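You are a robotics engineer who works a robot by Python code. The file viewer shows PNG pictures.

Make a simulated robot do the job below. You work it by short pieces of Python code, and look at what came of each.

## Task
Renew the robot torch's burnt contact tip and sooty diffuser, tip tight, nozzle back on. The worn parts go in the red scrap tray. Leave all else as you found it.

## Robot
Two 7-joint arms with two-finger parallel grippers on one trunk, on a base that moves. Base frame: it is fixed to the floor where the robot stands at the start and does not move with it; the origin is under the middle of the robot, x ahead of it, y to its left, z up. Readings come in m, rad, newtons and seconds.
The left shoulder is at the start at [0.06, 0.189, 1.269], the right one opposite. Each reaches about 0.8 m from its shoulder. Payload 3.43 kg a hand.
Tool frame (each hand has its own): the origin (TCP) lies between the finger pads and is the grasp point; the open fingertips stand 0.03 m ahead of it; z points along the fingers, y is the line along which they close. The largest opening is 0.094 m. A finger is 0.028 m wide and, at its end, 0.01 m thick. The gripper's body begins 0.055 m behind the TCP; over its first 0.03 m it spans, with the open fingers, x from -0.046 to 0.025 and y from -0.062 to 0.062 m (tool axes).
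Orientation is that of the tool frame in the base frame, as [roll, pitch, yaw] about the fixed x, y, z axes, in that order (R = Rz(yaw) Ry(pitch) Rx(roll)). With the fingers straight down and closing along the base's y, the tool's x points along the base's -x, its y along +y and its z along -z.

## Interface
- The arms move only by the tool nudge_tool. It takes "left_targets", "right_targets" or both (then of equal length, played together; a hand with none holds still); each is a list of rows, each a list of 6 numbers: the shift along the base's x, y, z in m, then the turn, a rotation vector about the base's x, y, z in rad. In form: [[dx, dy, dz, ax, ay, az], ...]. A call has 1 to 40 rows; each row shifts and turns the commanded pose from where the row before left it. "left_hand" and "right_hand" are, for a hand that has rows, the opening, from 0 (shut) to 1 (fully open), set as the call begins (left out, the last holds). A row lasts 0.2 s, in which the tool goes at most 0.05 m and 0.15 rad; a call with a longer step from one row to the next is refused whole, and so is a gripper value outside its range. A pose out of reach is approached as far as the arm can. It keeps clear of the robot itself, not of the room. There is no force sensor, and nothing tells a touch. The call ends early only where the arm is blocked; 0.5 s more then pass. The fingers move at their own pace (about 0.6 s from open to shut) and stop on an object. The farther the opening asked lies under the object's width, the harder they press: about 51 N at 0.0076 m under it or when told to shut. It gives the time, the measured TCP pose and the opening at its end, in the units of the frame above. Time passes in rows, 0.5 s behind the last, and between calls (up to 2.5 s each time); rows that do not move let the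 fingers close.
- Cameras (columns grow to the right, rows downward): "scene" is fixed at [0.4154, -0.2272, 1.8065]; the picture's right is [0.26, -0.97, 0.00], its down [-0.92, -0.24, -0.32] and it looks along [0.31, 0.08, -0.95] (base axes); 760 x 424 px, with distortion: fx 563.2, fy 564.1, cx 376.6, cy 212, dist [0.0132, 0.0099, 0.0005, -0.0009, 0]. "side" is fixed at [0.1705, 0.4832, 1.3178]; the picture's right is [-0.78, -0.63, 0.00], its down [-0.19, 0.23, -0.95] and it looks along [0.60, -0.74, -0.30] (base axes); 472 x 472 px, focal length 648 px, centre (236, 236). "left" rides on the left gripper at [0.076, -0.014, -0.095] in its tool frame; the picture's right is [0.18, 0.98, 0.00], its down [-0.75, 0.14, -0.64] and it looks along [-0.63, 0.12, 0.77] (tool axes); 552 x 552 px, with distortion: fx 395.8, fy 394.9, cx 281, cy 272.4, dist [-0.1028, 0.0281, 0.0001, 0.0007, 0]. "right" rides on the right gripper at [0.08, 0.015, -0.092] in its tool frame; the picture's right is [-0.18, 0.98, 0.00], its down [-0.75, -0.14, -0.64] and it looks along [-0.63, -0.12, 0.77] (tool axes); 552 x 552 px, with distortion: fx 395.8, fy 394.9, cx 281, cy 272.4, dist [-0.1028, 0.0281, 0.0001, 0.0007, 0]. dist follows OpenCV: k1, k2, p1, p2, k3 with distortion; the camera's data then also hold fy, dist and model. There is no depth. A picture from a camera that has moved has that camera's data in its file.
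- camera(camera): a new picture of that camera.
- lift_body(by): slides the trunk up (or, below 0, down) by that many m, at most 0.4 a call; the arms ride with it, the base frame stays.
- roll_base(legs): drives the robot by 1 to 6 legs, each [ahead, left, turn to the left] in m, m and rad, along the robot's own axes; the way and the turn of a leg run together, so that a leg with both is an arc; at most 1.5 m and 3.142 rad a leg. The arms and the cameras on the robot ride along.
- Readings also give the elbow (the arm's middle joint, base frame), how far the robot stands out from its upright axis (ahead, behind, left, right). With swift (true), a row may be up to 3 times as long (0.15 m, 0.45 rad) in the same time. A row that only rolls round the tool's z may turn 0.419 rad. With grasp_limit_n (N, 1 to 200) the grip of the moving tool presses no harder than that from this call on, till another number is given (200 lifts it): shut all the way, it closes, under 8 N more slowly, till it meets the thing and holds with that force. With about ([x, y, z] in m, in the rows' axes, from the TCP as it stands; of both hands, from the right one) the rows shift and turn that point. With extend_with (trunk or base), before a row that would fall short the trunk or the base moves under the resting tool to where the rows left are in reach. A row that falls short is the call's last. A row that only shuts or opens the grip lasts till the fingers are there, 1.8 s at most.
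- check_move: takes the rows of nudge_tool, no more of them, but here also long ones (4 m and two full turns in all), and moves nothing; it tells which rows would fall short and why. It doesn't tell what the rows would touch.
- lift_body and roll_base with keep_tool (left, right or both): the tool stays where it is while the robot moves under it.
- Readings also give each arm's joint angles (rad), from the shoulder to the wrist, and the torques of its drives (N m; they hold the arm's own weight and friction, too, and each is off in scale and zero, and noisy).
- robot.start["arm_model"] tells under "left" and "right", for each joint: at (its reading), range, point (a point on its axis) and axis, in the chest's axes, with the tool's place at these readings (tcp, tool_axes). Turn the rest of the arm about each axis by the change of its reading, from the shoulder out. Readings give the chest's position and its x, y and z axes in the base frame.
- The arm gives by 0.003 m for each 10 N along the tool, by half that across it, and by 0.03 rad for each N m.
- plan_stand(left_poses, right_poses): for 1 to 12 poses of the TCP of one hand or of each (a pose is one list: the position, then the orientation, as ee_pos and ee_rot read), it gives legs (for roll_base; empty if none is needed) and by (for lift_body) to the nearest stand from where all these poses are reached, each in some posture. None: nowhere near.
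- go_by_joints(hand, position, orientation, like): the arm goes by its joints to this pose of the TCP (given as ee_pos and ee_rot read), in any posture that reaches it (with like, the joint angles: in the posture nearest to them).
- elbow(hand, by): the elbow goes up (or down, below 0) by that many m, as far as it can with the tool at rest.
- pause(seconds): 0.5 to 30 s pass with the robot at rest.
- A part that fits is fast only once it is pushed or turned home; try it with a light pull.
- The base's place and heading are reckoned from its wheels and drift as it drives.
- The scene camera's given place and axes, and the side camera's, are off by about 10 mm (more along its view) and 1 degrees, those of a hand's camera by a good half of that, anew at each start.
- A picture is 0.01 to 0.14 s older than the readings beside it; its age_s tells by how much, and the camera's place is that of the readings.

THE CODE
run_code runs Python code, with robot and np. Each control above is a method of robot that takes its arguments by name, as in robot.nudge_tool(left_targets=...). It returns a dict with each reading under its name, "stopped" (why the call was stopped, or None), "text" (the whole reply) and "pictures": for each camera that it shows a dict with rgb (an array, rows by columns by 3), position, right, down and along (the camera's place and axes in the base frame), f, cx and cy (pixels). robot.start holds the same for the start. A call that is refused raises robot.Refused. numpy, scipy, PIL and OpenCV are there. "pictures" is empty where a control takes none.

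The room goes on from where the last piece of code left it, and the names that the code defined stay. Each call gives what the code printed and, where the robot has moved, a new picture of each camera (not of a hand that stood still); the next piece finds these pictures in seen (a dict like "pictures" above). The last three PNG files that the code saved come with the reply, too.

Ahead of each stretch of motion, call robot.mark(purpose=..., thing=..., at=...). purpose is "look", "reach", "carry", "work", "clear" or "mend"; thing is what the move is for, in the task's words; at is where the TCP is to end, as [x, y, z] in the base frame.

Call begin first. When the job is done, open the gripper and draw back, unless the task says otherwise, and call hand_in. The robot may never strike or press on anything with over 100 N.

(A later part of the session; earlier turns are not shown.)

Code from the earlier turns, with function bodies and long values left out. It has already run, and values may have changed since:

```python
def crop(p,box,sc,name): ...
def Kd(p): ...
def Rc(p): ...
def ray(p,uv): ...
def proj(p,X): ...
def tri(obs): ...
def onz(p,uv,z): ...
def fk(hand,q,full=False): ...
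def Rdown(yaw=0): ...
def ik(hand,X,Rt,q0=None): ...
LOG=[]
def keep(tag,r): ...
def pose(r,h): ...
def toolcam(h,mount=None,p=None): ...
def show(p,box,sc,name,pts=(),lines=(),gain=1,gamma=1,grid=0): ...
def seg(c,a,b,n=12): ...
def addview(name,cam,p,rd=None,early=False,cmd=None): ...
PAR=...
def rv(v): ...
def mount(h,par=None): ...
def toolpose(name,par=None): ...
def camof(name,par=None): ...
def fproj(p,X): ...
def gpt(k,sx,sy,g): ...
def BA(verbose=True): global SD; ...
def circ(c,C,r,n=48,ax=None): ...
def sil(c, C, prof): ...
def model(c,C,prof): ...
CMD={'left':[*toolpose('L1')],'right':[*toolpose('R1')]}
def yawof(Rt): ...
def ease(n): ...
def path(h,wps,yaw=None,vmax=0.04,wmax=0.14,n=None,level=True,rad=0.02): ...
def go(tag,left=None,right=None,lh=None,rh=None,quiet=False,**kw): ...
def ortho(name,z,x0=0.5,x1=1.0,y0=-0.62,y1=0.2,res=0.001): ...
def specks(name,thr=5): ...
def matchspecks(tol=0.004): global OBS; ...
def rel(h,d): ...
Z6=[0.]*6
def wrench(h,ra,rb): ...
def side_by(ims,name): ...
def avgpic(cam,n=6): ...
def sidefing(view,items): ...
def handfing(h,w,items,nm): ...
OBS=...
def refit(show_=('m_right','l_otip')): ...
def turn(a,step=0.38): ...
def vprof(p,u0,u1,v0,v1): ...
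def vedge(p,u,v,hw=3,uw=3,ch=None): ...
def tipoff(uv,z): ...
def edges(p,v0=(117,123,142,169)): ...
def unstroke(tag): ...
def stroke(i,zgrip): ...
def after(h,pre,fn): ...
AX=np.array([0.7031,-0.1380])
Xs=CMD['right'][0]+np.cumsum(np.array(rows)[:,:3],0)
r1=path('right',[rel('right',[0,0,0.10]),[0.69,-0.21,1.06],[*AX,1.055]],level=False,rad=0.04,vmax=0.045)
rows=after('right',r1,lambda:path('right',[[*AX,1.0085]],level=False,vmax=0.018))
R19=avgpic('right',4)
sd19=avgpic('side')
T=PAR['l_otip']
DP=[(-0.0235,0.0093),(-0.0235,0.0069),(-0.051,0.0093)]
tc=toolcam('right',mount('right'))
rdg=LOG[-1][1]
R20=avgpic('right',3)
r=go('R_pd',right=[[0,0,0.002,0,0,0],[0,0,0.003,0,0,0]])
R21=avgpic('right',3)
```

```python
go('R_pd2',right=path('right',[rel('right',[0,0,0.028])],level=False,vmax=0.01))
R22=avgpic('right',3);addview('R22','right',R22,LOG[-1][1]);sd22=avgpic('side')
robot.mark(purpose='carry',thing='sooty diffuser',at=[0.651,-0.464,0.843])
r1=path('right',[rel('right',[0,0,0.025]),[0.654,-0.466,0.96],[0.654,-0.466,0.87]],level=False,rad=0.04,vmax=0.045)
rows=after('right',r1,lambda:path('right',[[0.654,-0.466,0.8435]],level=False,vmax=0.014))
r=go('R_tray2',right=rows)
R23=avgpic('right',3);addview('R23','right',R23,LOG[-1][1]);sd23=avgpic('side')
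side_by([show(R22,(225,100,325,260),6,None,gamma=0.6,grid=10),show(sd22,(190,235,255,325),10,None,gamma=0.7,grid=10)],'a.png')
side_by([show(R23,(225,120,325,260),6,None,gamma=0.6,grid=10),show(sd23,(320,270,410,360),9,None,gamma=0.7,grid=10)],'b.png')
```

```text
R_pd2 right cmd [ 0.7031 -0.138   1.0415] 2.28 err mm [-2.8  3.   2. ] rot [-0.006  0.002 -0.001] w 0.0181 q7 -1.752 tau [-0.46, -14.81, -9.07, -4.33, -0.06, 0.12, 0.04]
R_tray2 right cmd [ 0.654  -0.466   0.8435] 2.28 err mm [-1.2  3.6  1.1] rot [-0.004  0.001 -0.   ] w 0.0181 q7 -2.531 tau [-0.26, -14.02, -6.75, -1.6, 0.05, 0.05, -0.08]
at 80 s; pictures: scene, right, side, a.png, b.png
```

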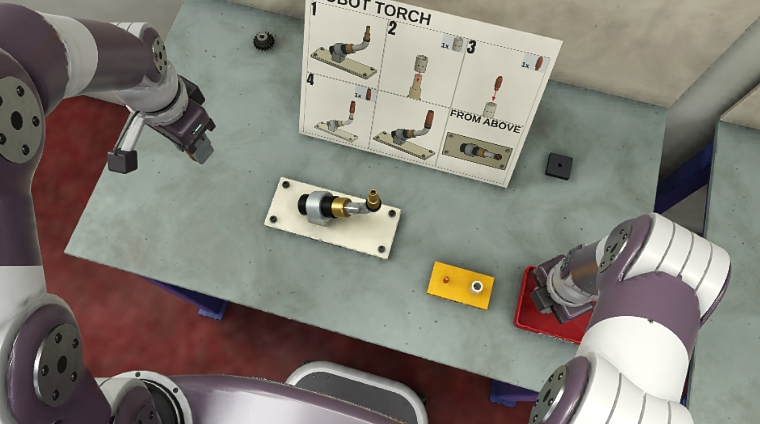

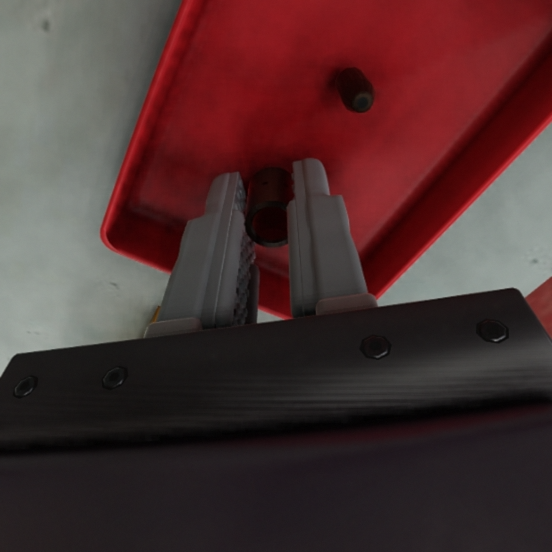

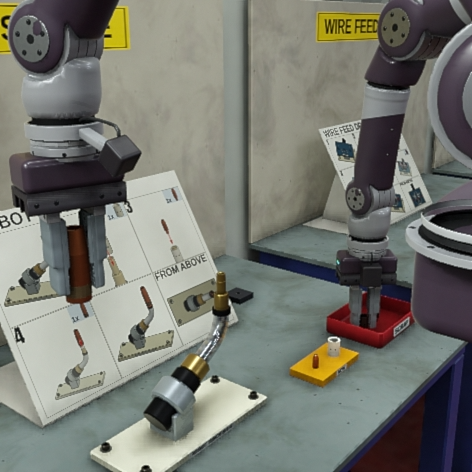

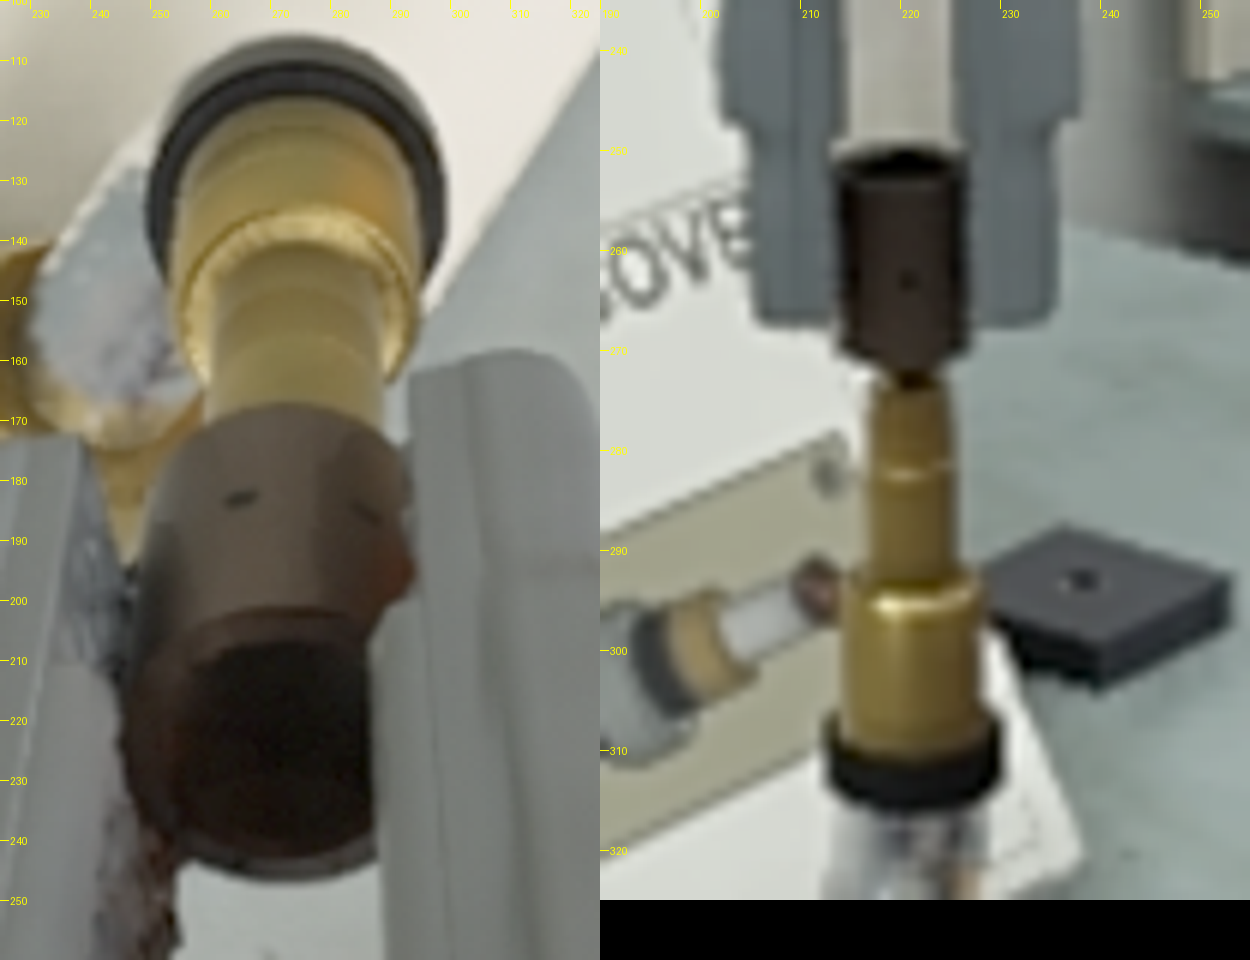

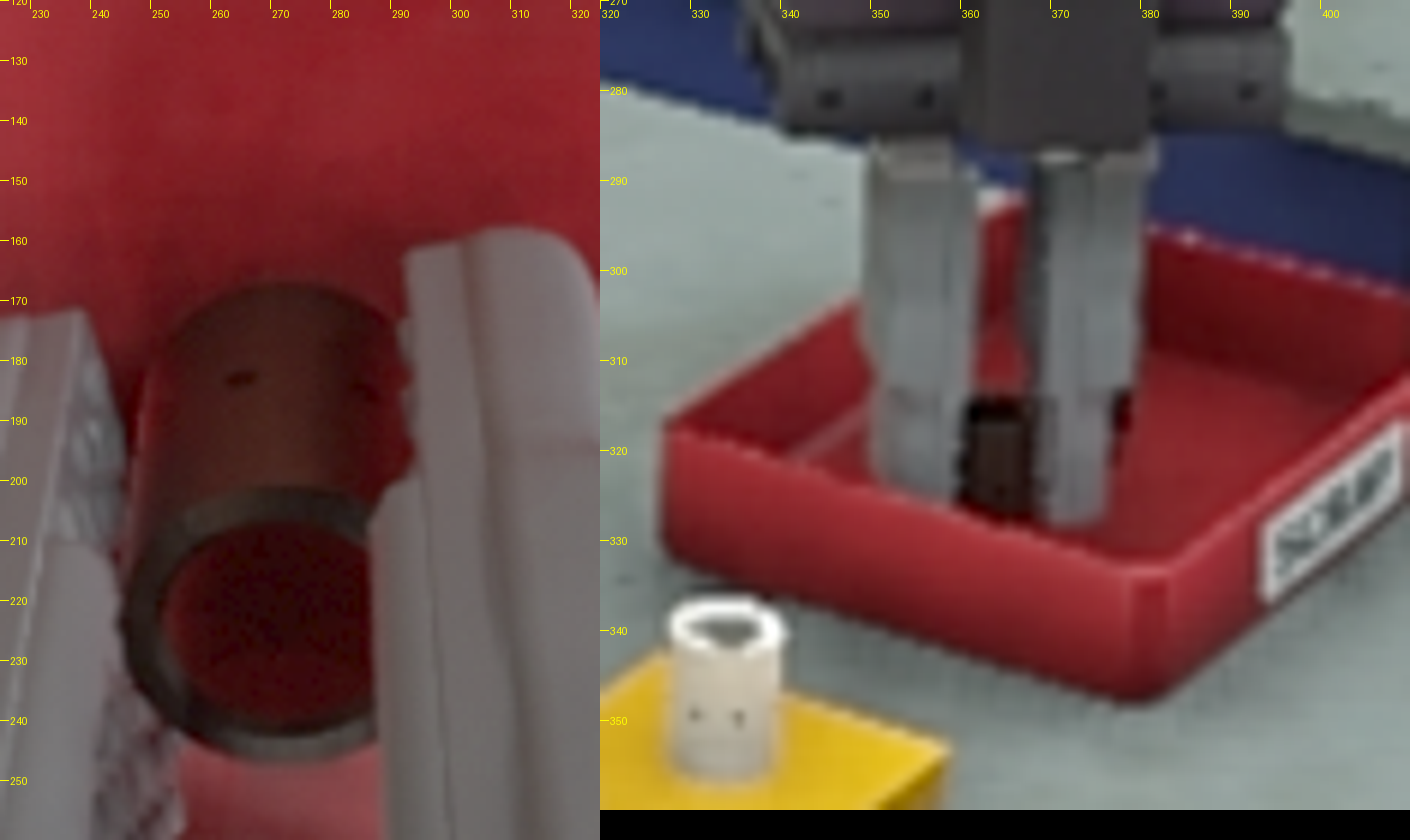

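```python
robot.mark(purpose='clear',thing='sooty diffuser',at=[0.651,-0.464,0.842])
go('R_rel2',right=[[0,0,-0.0015,0,0,0],Z6],rh=0.38)
robot.mark(purpose='reach',thing='new diffuser',at=[0.640,-0.3426,0.8475])
ND=np.array([0.6424,-0.3455])
r1=path('right',[rel('right',[0,0,0.06]),[*ND,0.905],[*ND,0.88]],level=False,rad=0.025,vmax=0.035)
rows=after('right',r1,lambda:path('right',[[*ND,0.847]],level=False,vmax=0.015))
print(CMD['right'][0]+np.cumsum(np.array(rows)[:,:3],0))
r=go('R_nd',right=rows)
R24=avgpic('right',4);addview('R24','right',R24,LOG[-1][1]);sd24=avgpic('side')
side_by([show(R24,(215,130,335,270),7,None,grid=10,lines=model(tc,[0,0,0.0108],[(0,0.0093),(0,0.0069),(0.0275,0.0093)])),show(sd24,(295,305,375,385),10,None,grid=10)],'a.png')
```

```text
R_rel2 right cmd [ 0.654 -0.466  0.842] 2.28 err mm [-2.8  2.4 -0.4] rot [-0.005  0.003 -0.   ] w 0.0362 q7 -2.529 tau [-0.11, -14.14, -6.61, -1.74, 0.0, -0.03, -0.04]
[[ 0.654  -0.466   0.8526]
 [ 0.654  -0.466   0.8737]
 [ 0.6528 -0.4532  0.9003]
 [ 0.6498 -0.4219  0.9031]
 [ 0.6467 -0.3903  0.9039]
 [ 0.6437 -0.3588  0.9037]
 [ 0.6424 -0.3455  0.8906]
 [ 0.6424 -0.3455  0.88  ]
 [ 0.6424 -0.3455  0.8745]
 [ 0.6424 -0.3455  0.8635]
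 [ 0.6424 -0.3455  0.8525]
 [ 0.6424 -0.3455  0.847 ]]
R_nd right cmd [ 0.6424 -0.3455  0.847 ] 2.28 err mm [-2.4  2.7  2.2] rot [-0.005  0.003 -0.   ] w 0.0362 q7 -2.157 tau [0.01, -13.2, -6.06, -1.39, -0.04, -0.09, 0.0]
at 83 s; pictures: scene, right, side, a.png
```

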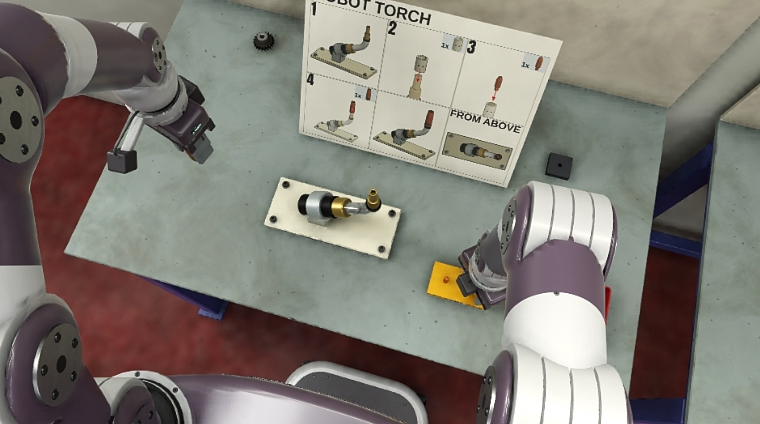

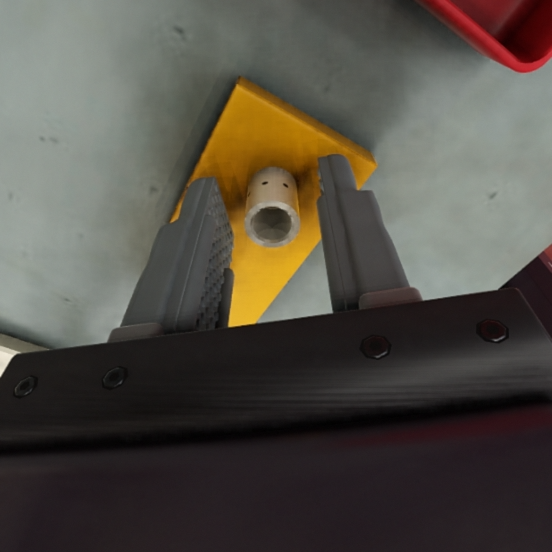

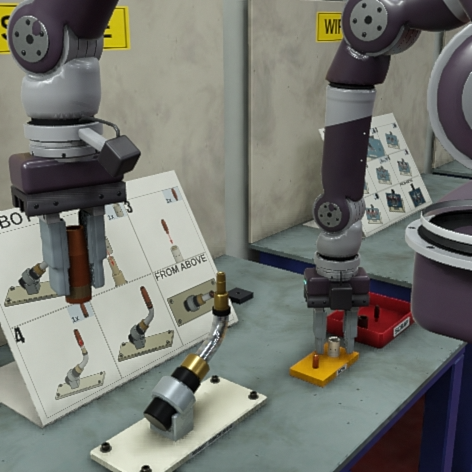

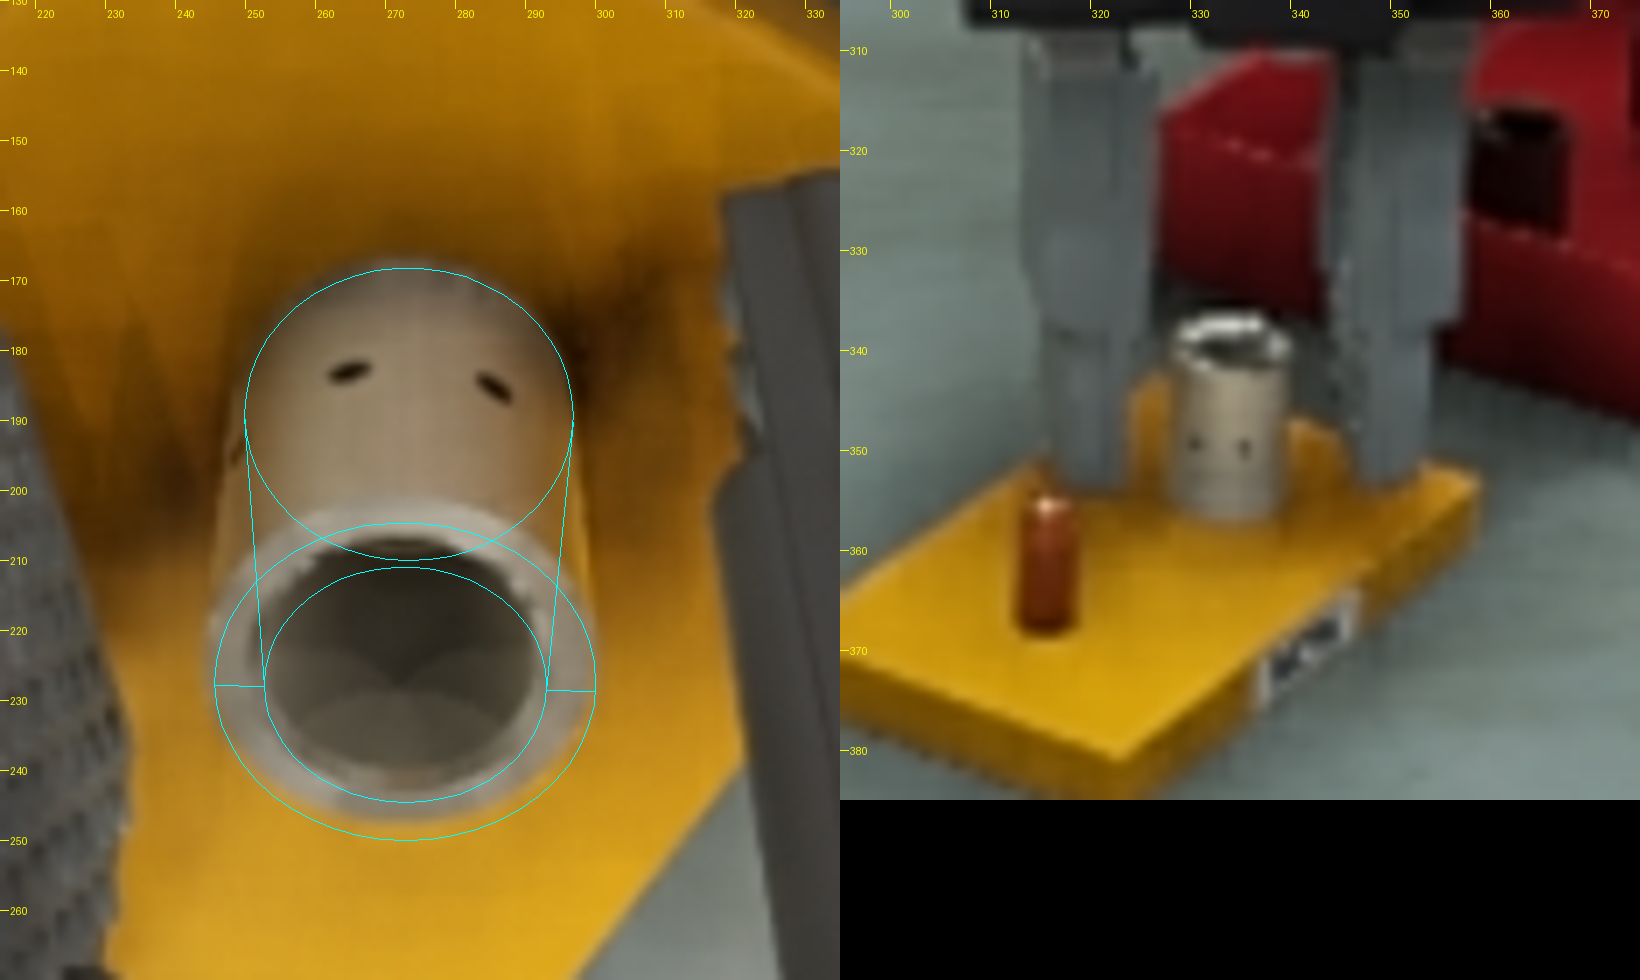

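```python
go('R_gnd',right=[Z6],rh=0.0,grasp_limit_n=25);rdg=LOG[-1][1]
robot.mark(purpose='carry',thing='new diffuser',at=[0.7004,-0.1364,1.009])
pre=[[0,0,0.003,0,0,0],[0,0,0.007,0,0,0],[0,0,0.012,0,0,0],[0,0,0.012,0,0,0]]
r1=after('right',pre,lambda:path('right',[rel('right',[0,0,0.06]),[0.68,-0.225,1.065],[*AX,1.065],[*AX,1.055]],level=False,rad=0.04,vmax=0.042))
rows=after('right',r1,lambda:path('right',[[*AX,1.0435]],level=False,vmax=0.007))
print(CMD['right'][0]+np.cumsum(np.array(rows)[:,:3],0))
r=go('R_nd2',right=rows)
R25=avgpic('right',4);addview('R25','right',R25,LOG[-1][1]);sd25=avgpic('side')
side_by([show(q,(225,100,325,260),6,None,gamma=0.7,grid=10) for q in(R22,R25)],'a.png')
side_by([show(q,(190,235,255,325),10,None,gamma=0.7,grid=10) for q in(sd22,sd25)],'b.png')
```

```text
R_gnd right cmd [ 0.6424 -0.3455  0.847 ] 2.28 err mm [-2.8  2.   3.1] rot [-0.006 -0.001  0.002] w 0.018 q7 -2.164 tau [-0.27, -12.88, -6.43, -1.32, 0.0, 0.09, -0.06]
[[ 0.6424 -0.3455  0.85  ]
 [ 0.6424 -0.3455  0.857 ]
 [ 0.6424 -0.3455  0.869 ]
 [ 0.6424 -0.3455  0.881 ]
 [ 0.6424 -0.3455  0.8912]
 [ 0.6424 -0.3455  0.9115]
 [ 0.6446 -0.3384  0.9408]
 [ 0.652  -0.3146  0.9728]
 [ 0.6607 -0.2869  1.0013]
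 [ 0.6693 -0.2592  1.0298]
 [ 0.6786 -0.2287  1.0547]
 [ 0.689  -0.191   1.0648]
 [ 0.6968 -0.1616  1.0647]
 [ 0.702  -0.142   1.0627]
 [ 0.7031 -0.138   1.055 ]
 [ 0.7031 -0.138   1.0493]
 [ 0.7031 -0.138   1.0435]]
R_nd2 right cmd [ 0.7031 -0.138   1.0435] 2.28 err mm [-2.6  3.9  0.8] rot [-0.007  0.001  0.002] w 0.018 q7 -1.752 tau [-0.24, -15.18, -9.03, -3.95, -0.06, -0.02, 0.02]
at 89 s; pictures: scene, right, side, a.png, b.png
```

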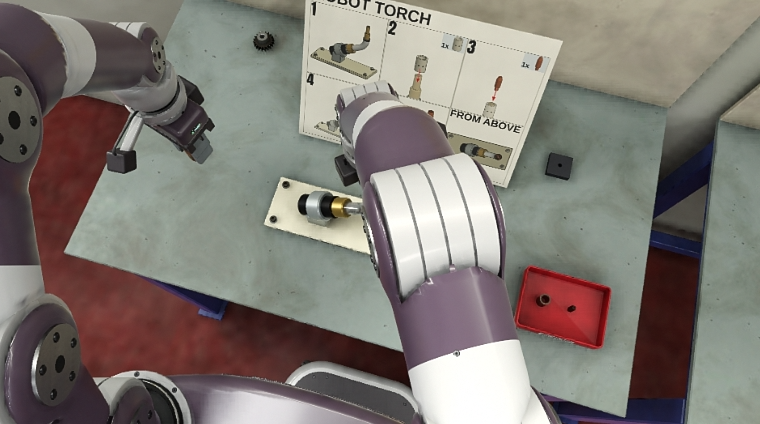

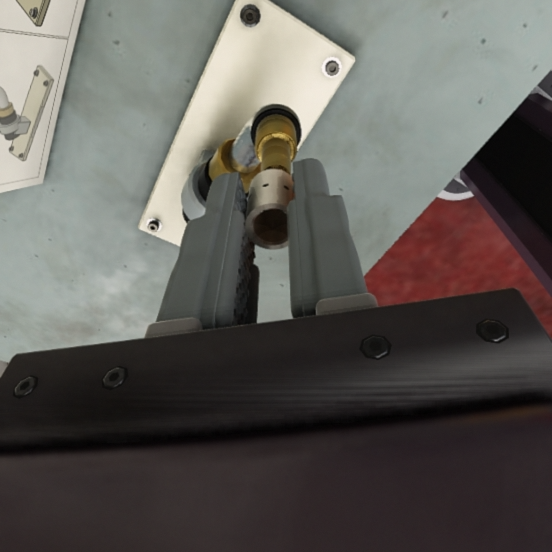

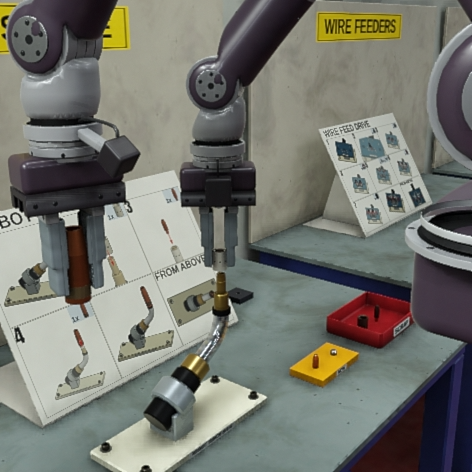

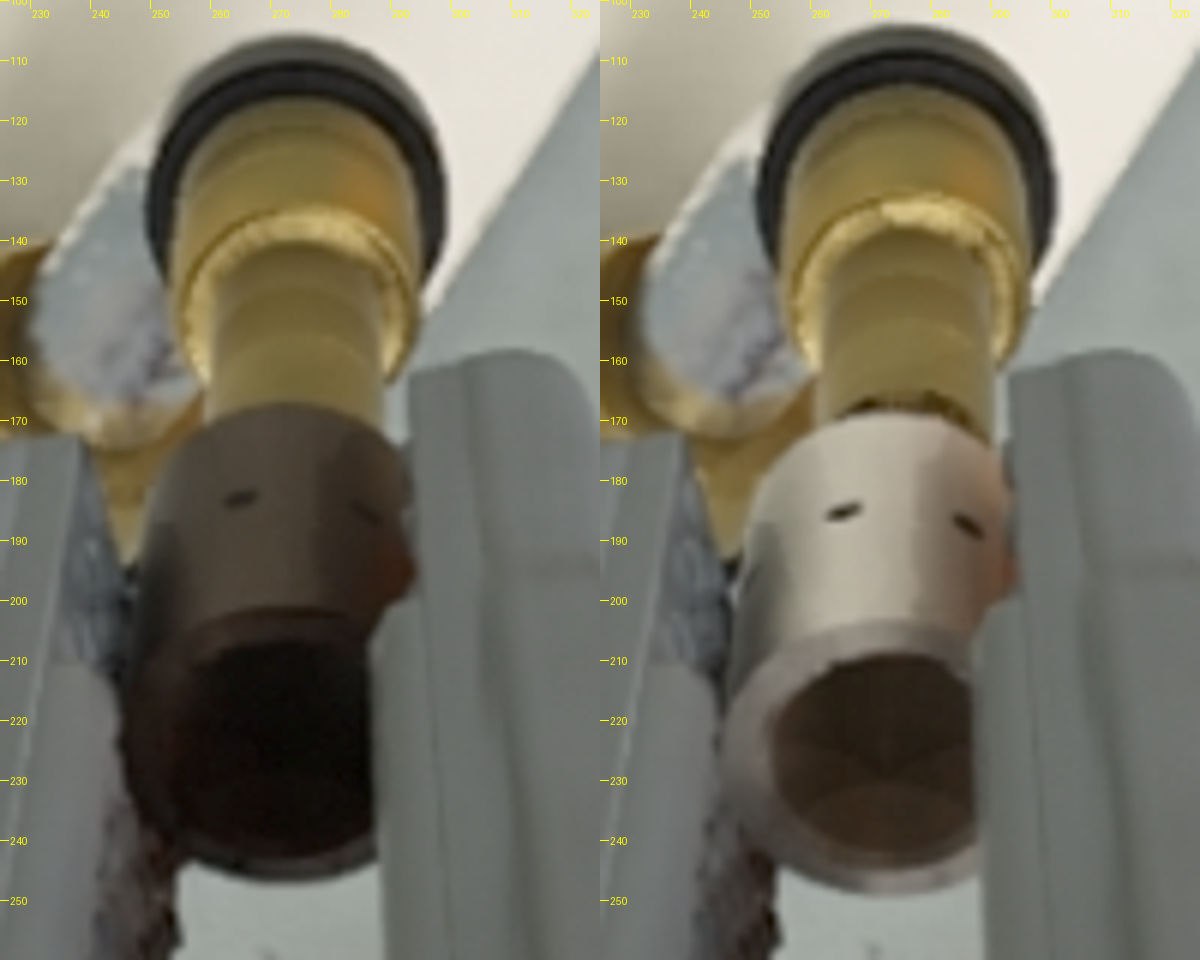

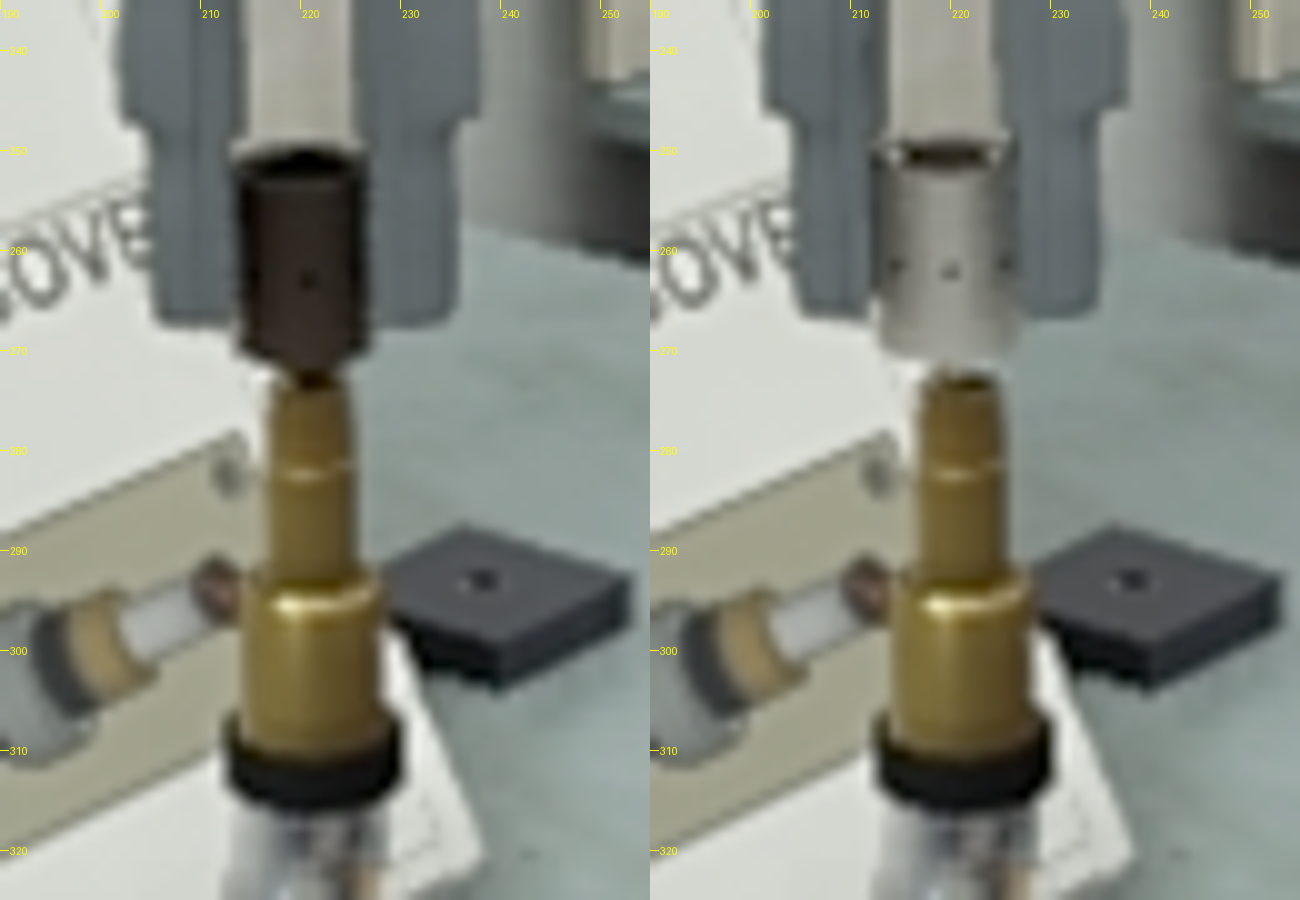

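```python
rda=LOG[-1][1]
r=go('R_ins1',right=[[-0.0002,-0.0016,-0.001,0,0,0],[0,0,-0.002,0,0,0],[0,0,-0.003,0,0,0],[0,0,-0.003,0,0,0],[0,0,-0.002,0,0,0]]);print(wrench('right',rda,r))
R26=avgpic('right',3);sd26=avgpic('side')
side_by([show(R26,(225,100,325,260),6,None,gamma=0.7,grid=10),show(sd26,(190,235,255,325),10,None,gamma=0.7,grid=10)],'a.png')
```

```text
R_ins1 right cmd [ 0.7029 -0.1396  1.0325] 2.28 err mm [-2.7  2.8  0.1] rot [-0.006 -0.001  0.002] w 0.018 q7 -1.754 tau [-0.28, -15.0, -8.39, -3.6, 0.02, 0.09, -0.02]
[-0.89 -0.39 -0.5   0.17 -0.    0.04]
at 90 s; pictures: scene, right, side, a.png
```

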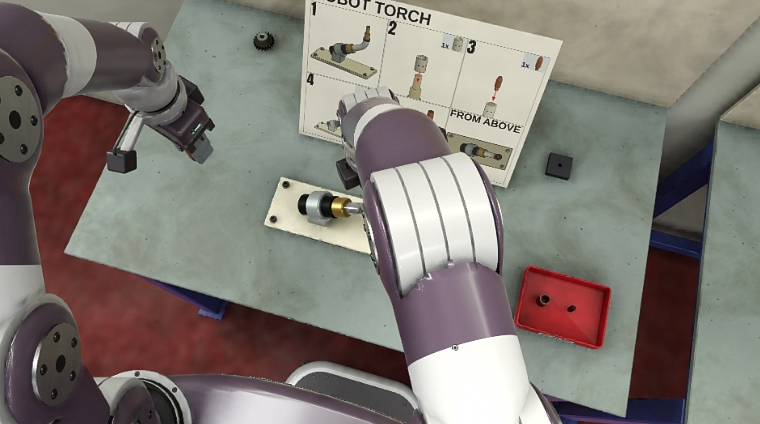

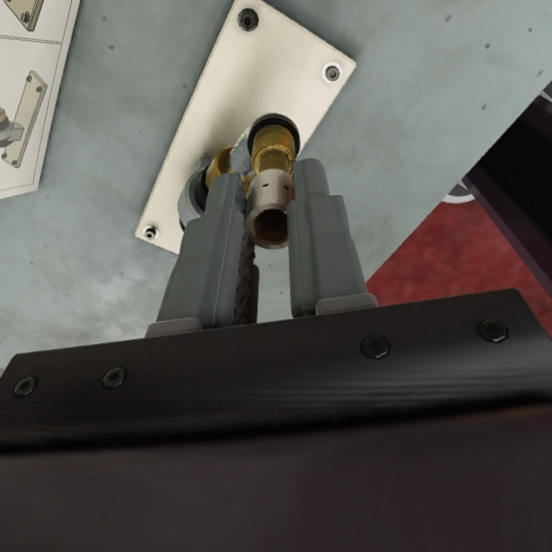

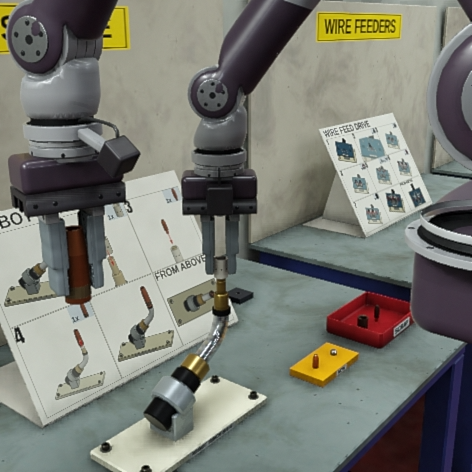

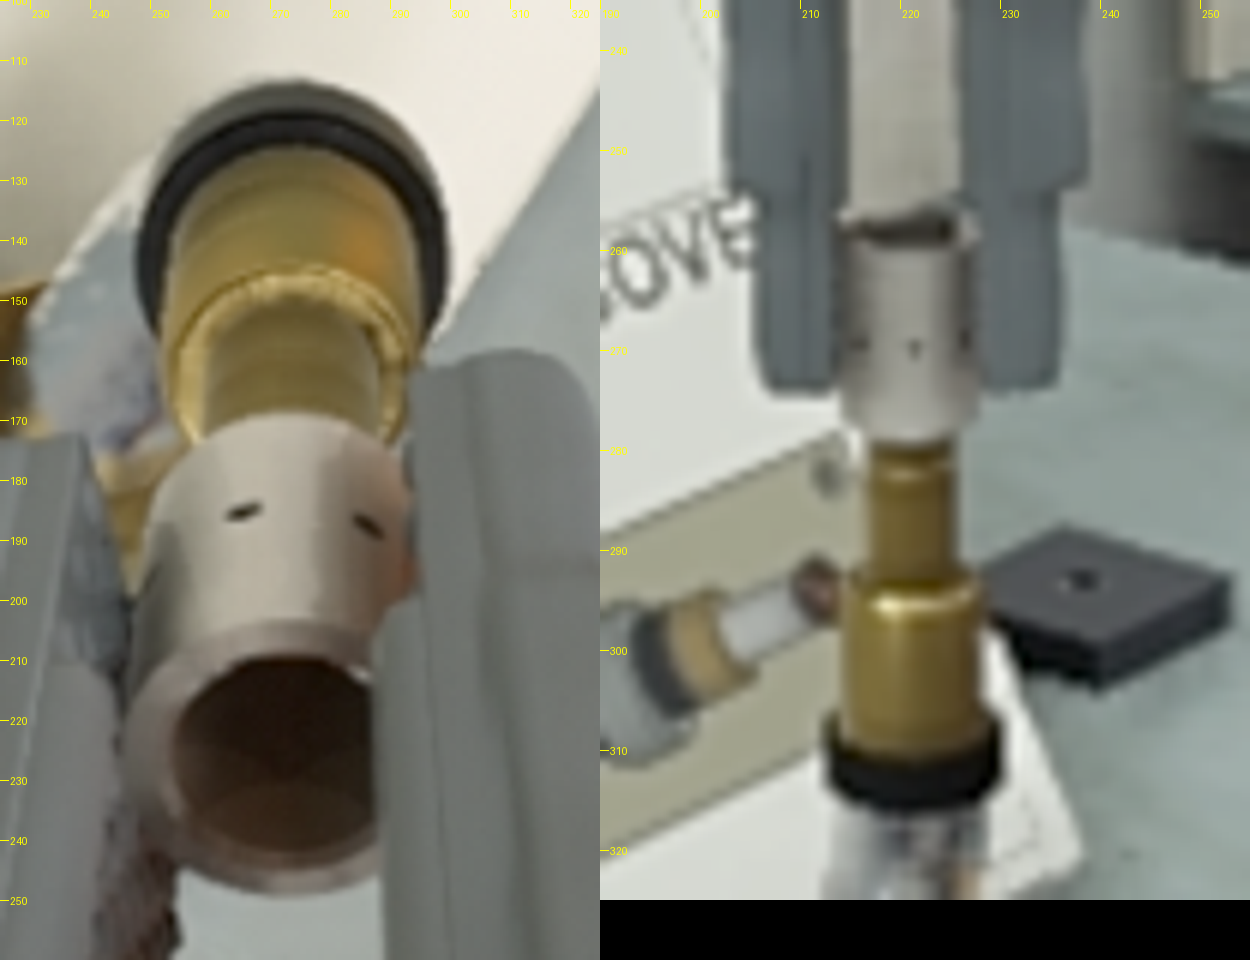

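```python
r=go('R_ins2',right=[[0,0,-0.002,0,0,0]]+[[0,0,-0.004,0,0,0]]*5+[[0,0,-0.002,0,0,0],[0,0,-0.001,0,0,0]]);print(wrench('right',rda,r))
R27=avgpic('right',3);sd27=avgpic('side')
side_by([show(q,(225,120,325,260),6,None,gamma=0.7,grid=10) for q in(R20,R27)],'a.png')
side_by([show(q,(190,255,255,325),10,None,gamma=0.7,grid=10) for q in(sd19,sd27)],'b.png')
```

```text
R_ins2 right cmd [ 0.7029 -0.1396  1.0075] 2.28 err mm [-1.8  2.6  1.7] rot [-0.005 -0.002  0.002] w 0.018 q7 -1.756 tau [-0.17, -12.17, -6.8, -2.41, -0.16, 0.42, 0.02]
[-0.75 -0.7  -5.14 -0.22  0.13  0.  ]
at 92 s; pictures: scene, right, side, a.png, b.png
```

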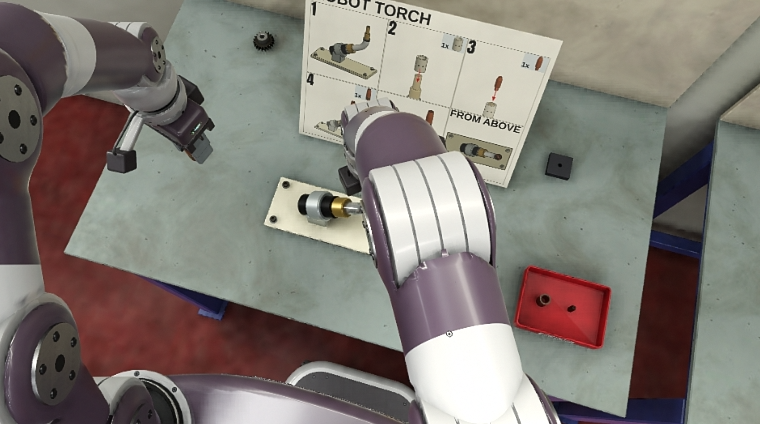

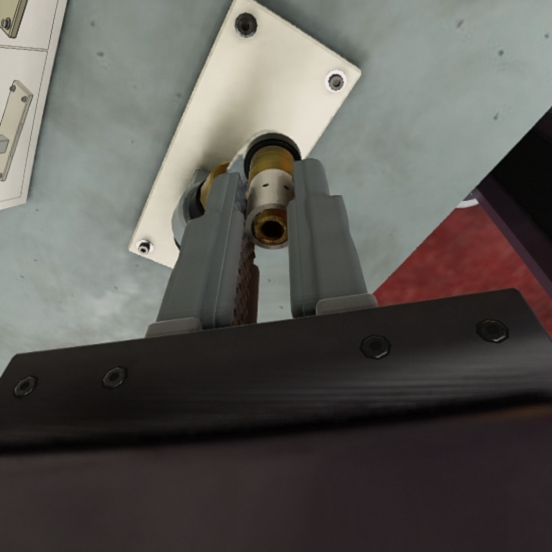

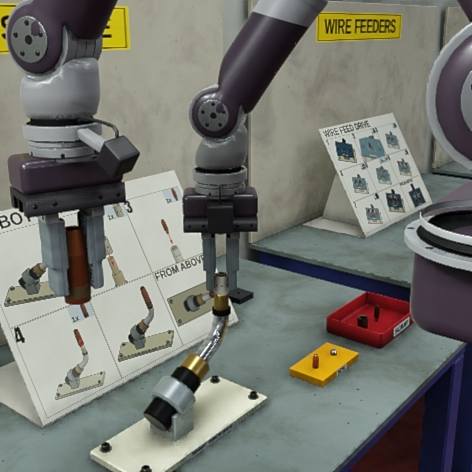

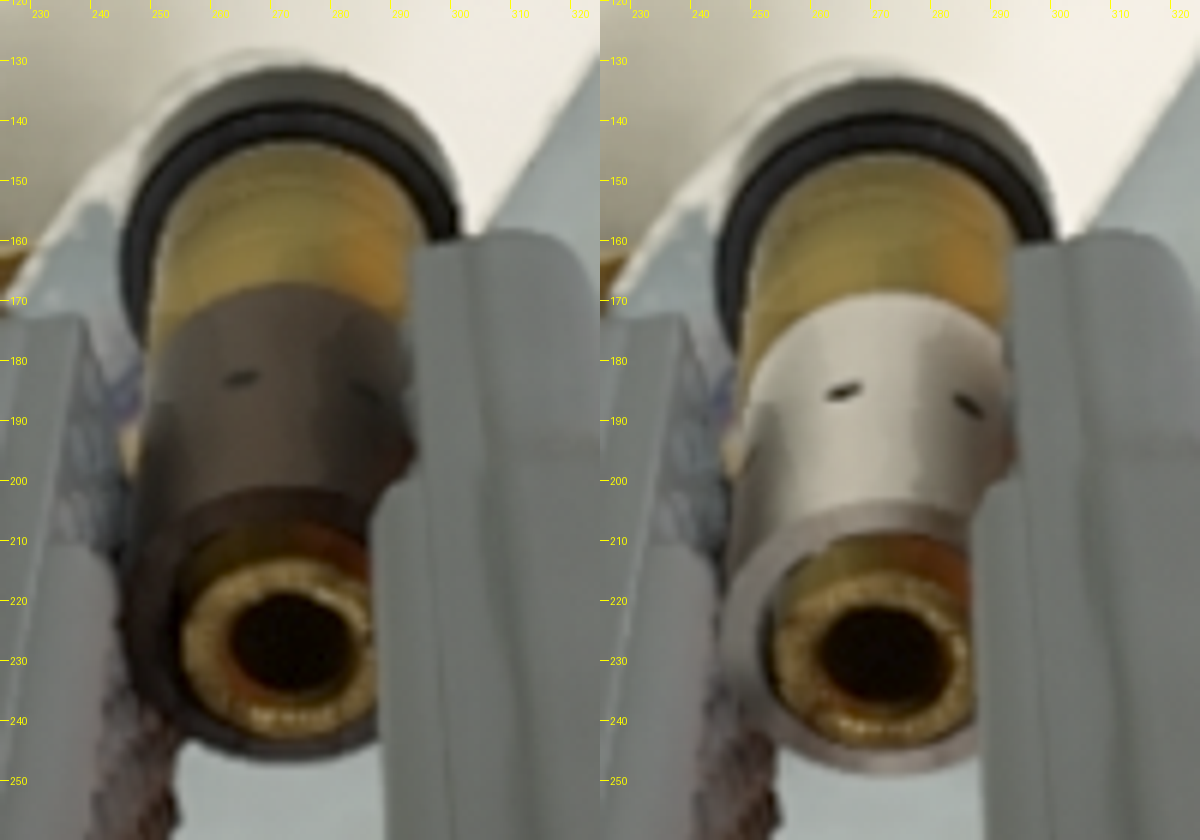

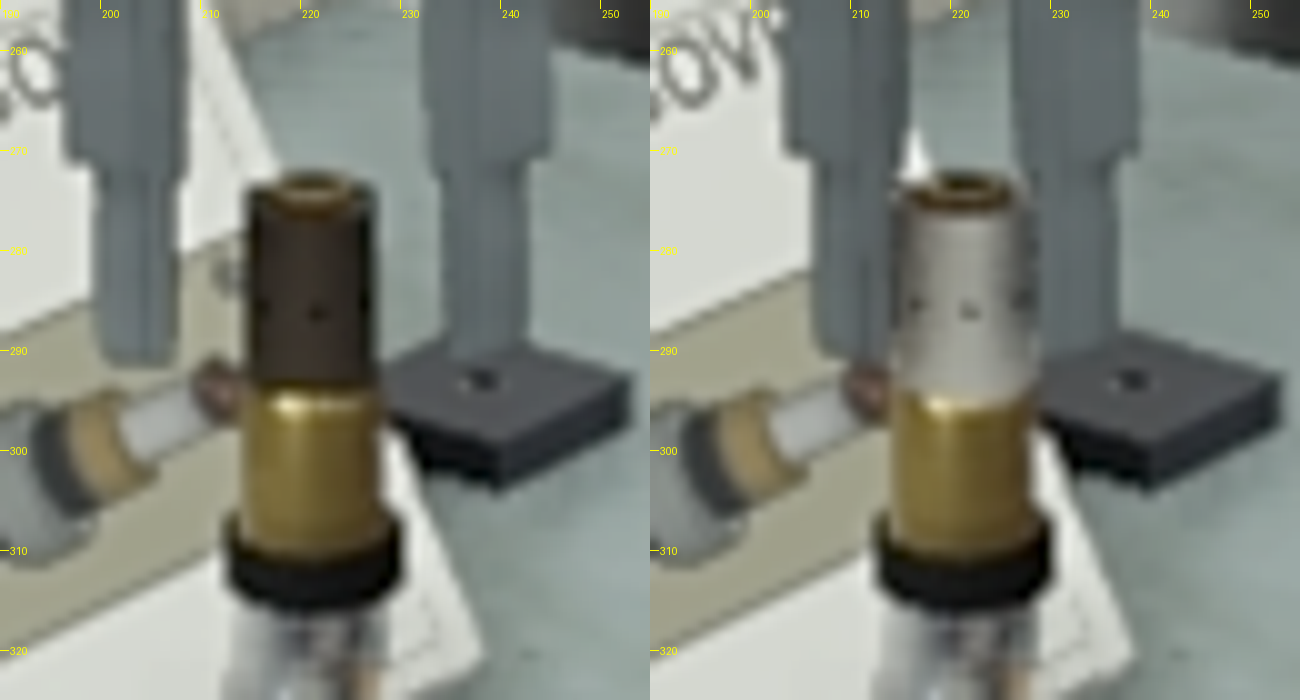

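```python
robot.mark(purpose='clear',thing='new diffuser',at=[0.7004,-0.1364,1.05])
go('R_rel3',right=[[0,0,0.0008,0,0,0],Z6],rh=0.32)
robot.mark(purpose='reach',thing='new contact tip',at=[0.6403,-0.2879,0.845])
NT=np.array([0.6428,-0.2908])
r1=path('right',[rel('right',[0,0,0.06]),[0.675,-0.225,1.06],[*NT,0.94],[*NT,0.875]],level=False,rad=0.03,vmax=0.042)
rows=after('right',r1,lambda:path('right',[[*NT,0.8445]],level=False,vmax=0.014))
print(CMD['right'][0]+np.cumsum(np.array(rows)[:,:3],0))
r=go('R_nt',right=rows)
R28=avgpic('right',4);addview('R28','right',R28,LOG[-1][1]);sd28=avgpic('side')
TP=[(0,0.003),(0.005,0.0045),(0.022,0.0045)]
side_by([show(R28,(225,150,325,260),8,None,grid=10,lines=model(tc,[0,0,0.0115],TP)),show(sd28,(285,320,355,390),12,None,grid=10)],'a.png')
show(sd28,(190,255,255,325),10,'b.png',gamma=0.7)
```

```text
R_rel3 right cmd [ 0.7029 -0.1396  1.0083] 2.28 err mm [-2.9  1.9  0.6] rot [-0.006 -0.001  0.001] w 0.0302 q7 -1.754 tau [-0.13, -14.81, -8.92, -4.05, -0.04, 0.04, -0.01]
[[ 0.7029 -0.1396  1.0177]
 [ 0.7029 -0.1396  1.0364]
 [ 0.6999 -0.1486  1.0617]
 [ 0.6886 -0.1835  1.064 ]
 [ 0.6769 -0.218   1.0564]
 [ 0.6669 -0.2416  1.0298]
 [ 0.6583 -0.2591  0.9978]
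 [ 0.6497 -0.2767  0.9658]
 [ 0.6437 -0.2889  0.9311]
 [ 0.6428 -0.2908  0.9031]
 [ 0.6428 -0.2908  0.8844]
 [ 0.6428 -0.2908  0.875 ]
 [ 0.6428 -0.2908  0.8699]
 [ 0.6428 -0.2908  0.8598]
 [ 0.6428 -0.2908  0.8496]
 [ 0.6428 -0.2908  0.8445]]
R_nt right cmd [ 0.6428 -0.2908  0.8445] 2.28 err mm [-2.9  1.3  1.9] rot [-0.006 -0.001  0.002] w 0.0302 q7 -2.016 tau [-0.42, -13.67, -6.15, -1.3, -0.09, -0.02, 0.0]
at 97 s; pictures: scene, right, side, a.png, b.png
```

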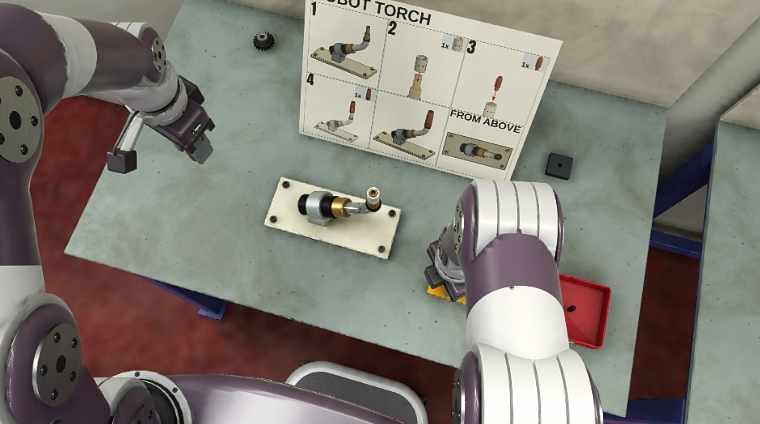

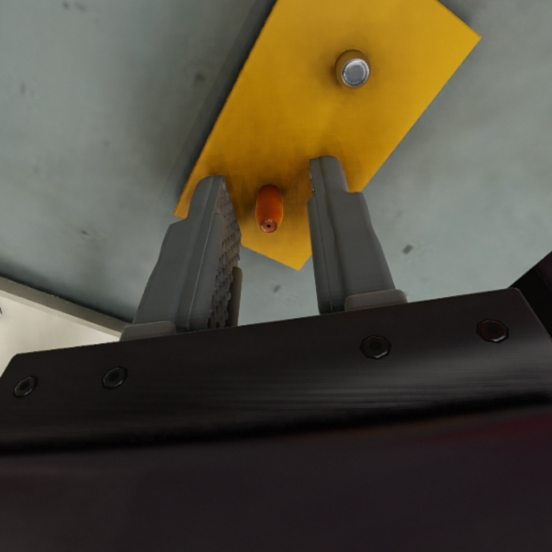

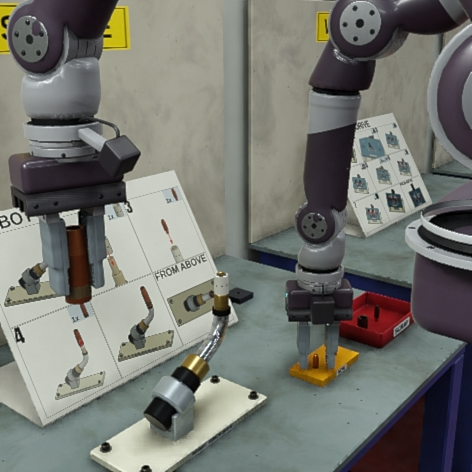

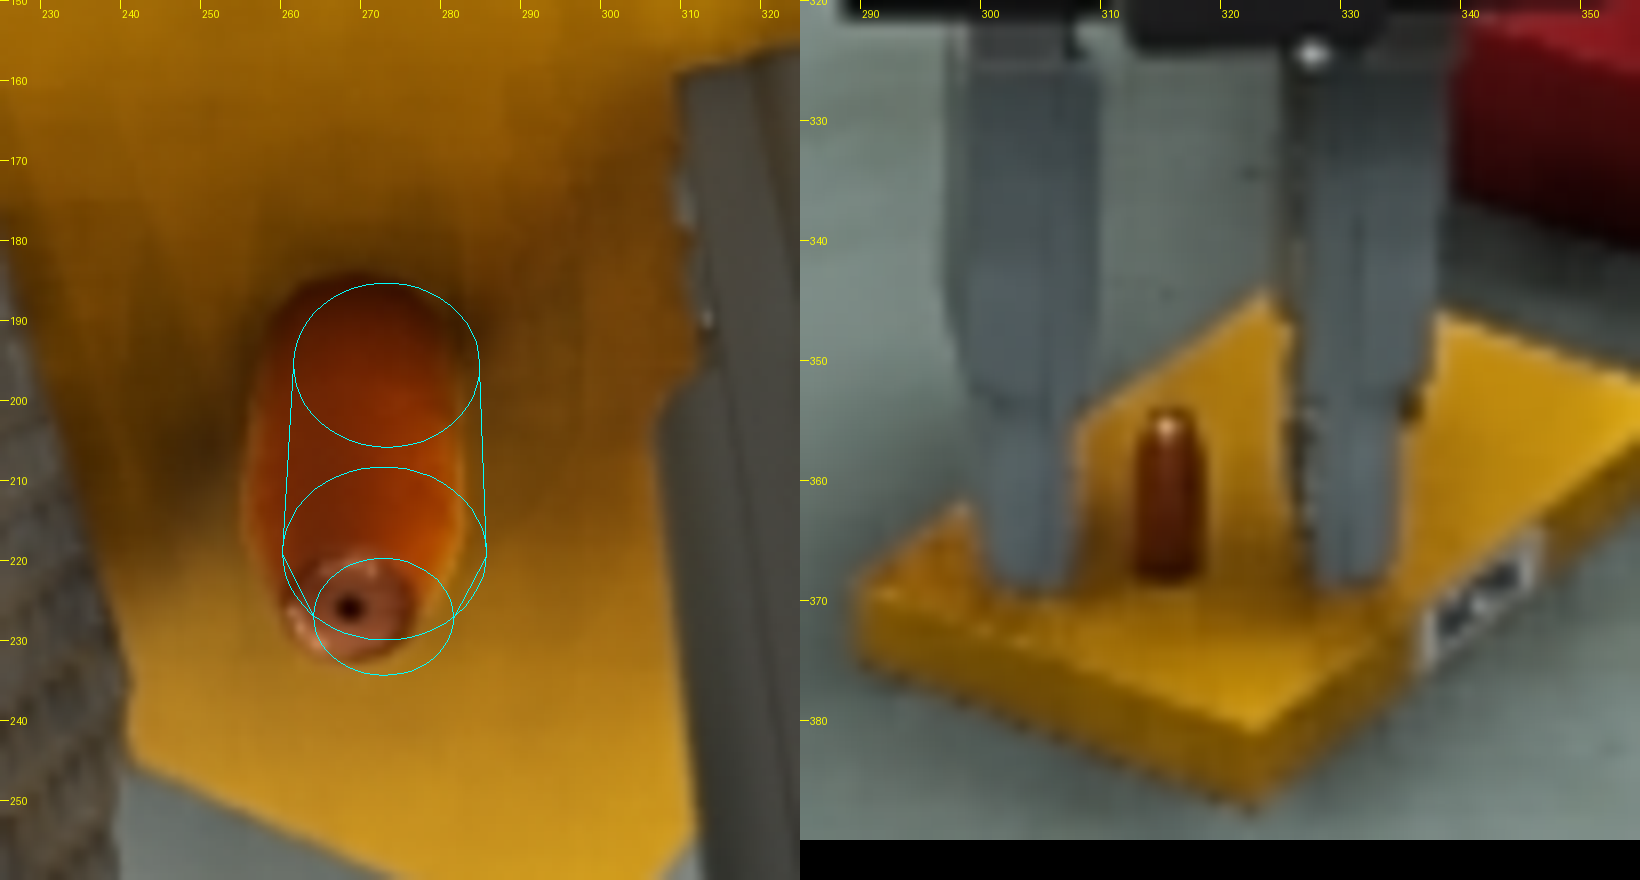

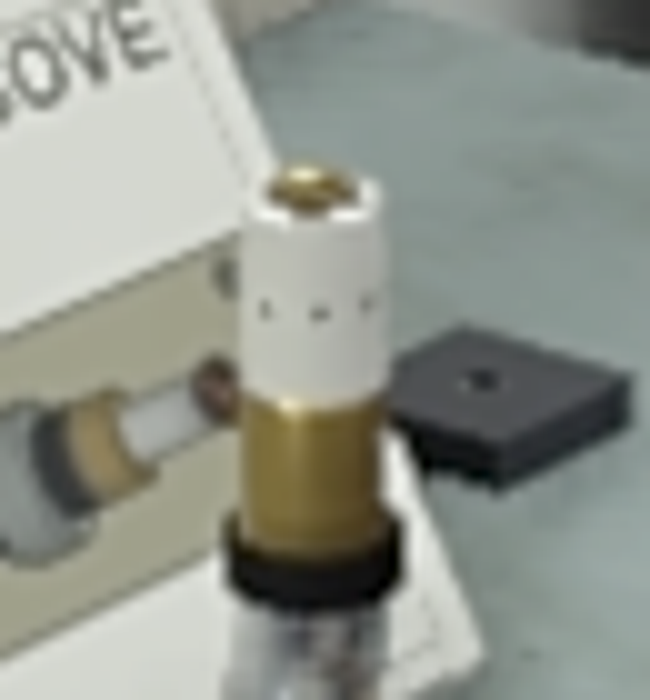

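```python
OBS+=[('R28','tip_top',(268.6,225.8),.3),('R28','y_nr',(481,38),.8),('R28','y_nl',(299.5,270.5),.8),('R24','dif_top',(272.0,224.2),.5),('R24','y_nr',(376.5,166),1.2)]
for v,uv in (('R7',None),):pass
sidefing('R28',[((-0.0137,-0.0151,0.03),(307.3,370.0)),((-0.0137,0.0151,0.03),(327.8,370.0))])
refit(('m_right','l_otip','l_tip_top','l_dif_top','ztab','v_R28'))
X,Rt=toolpose('R28');d=PAR['l_tip_top']-X;print(X,d,Rt.T@d,Rt[:,2])
X,Rt=toolpose('R3');d=PAR['l_otip']-X;print(X,d,Rt.T@d,Rt[:,2])
```

```text
{'sc': 0.39, 'sd': 0.4, 'R0': 0.42, 'L0': 0.52, 'L1': 0.47, 'R1': 0.71, 'L2': 0.26, 'R2': 0.61, 'R3': 0.6, 'R28': 0.72, 'R24': 0.65, 'R19': 0.25, 'R20': 0.25, 'R21': 0.29, 'R22': 0.49, 'R25': 0.59, 'R4': 0.39, 'R7': 0.45, 'R8': 0.44, 'R_un3': 0.42, 'R10': 0.34, 'R11': 0.71, 'R12': 0.34, 'R16': 0.31, 'L3': 0.25, 'Ld': 0.45, 'R6': 0.48, 'L6': 0.32, 'R23': 0.63, 'R17': 0.26, 'L4': 0.79, 'L5': 0.47, 'R18': 0.18, 'gleft': 0.64, 'gright': 0.64, 'sfR2': 1.11, 'sfL2': 0.36, 'hf1': 0.38, 'hf2': 0.28, 'sfR28': 0.82}
m_right [-0.0064 -0.0008 -0.0125 -0.0076 -0.0037  0.0025] [0.0002 0.0001 0.0005 0.0005 0.0007 0.0008]
l_otip [ 0.7005 -0.1363  1.0222] [0.0002 0.0002 0.0006]
l_tip_top [ 0.6405 -0.2876  0.8342] [0.0002 0.0003 0.0006]
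l_dif_top [ 0.6404 -0.342   0.838 ] [0.0003 0.0003 0.0007]
ztab [0.8008] [0.0005]
v_R28 [-0.0007 -0.0001  0.0003  0.0004 -0.0004  0.0005] [0.0002 0.0002 0.0002 0.0018 0.0016 0.0012]
[ 0.6394 -0.2886  0.8467] [ 0.0011  0.001  -0.0125] [-0.0001 -0.0015  0.0125] [ 0.0016 -0.0041 -1.    ]
[ 0.7005 -0.1366  1.033 ] [ 0.      0.0002 -0.0108] [ 0.0002 -0.0001  0.0108] [-0.007  -0.0006 -1.    ]
at 97 s; pictures: none, as the robot has not moved
```

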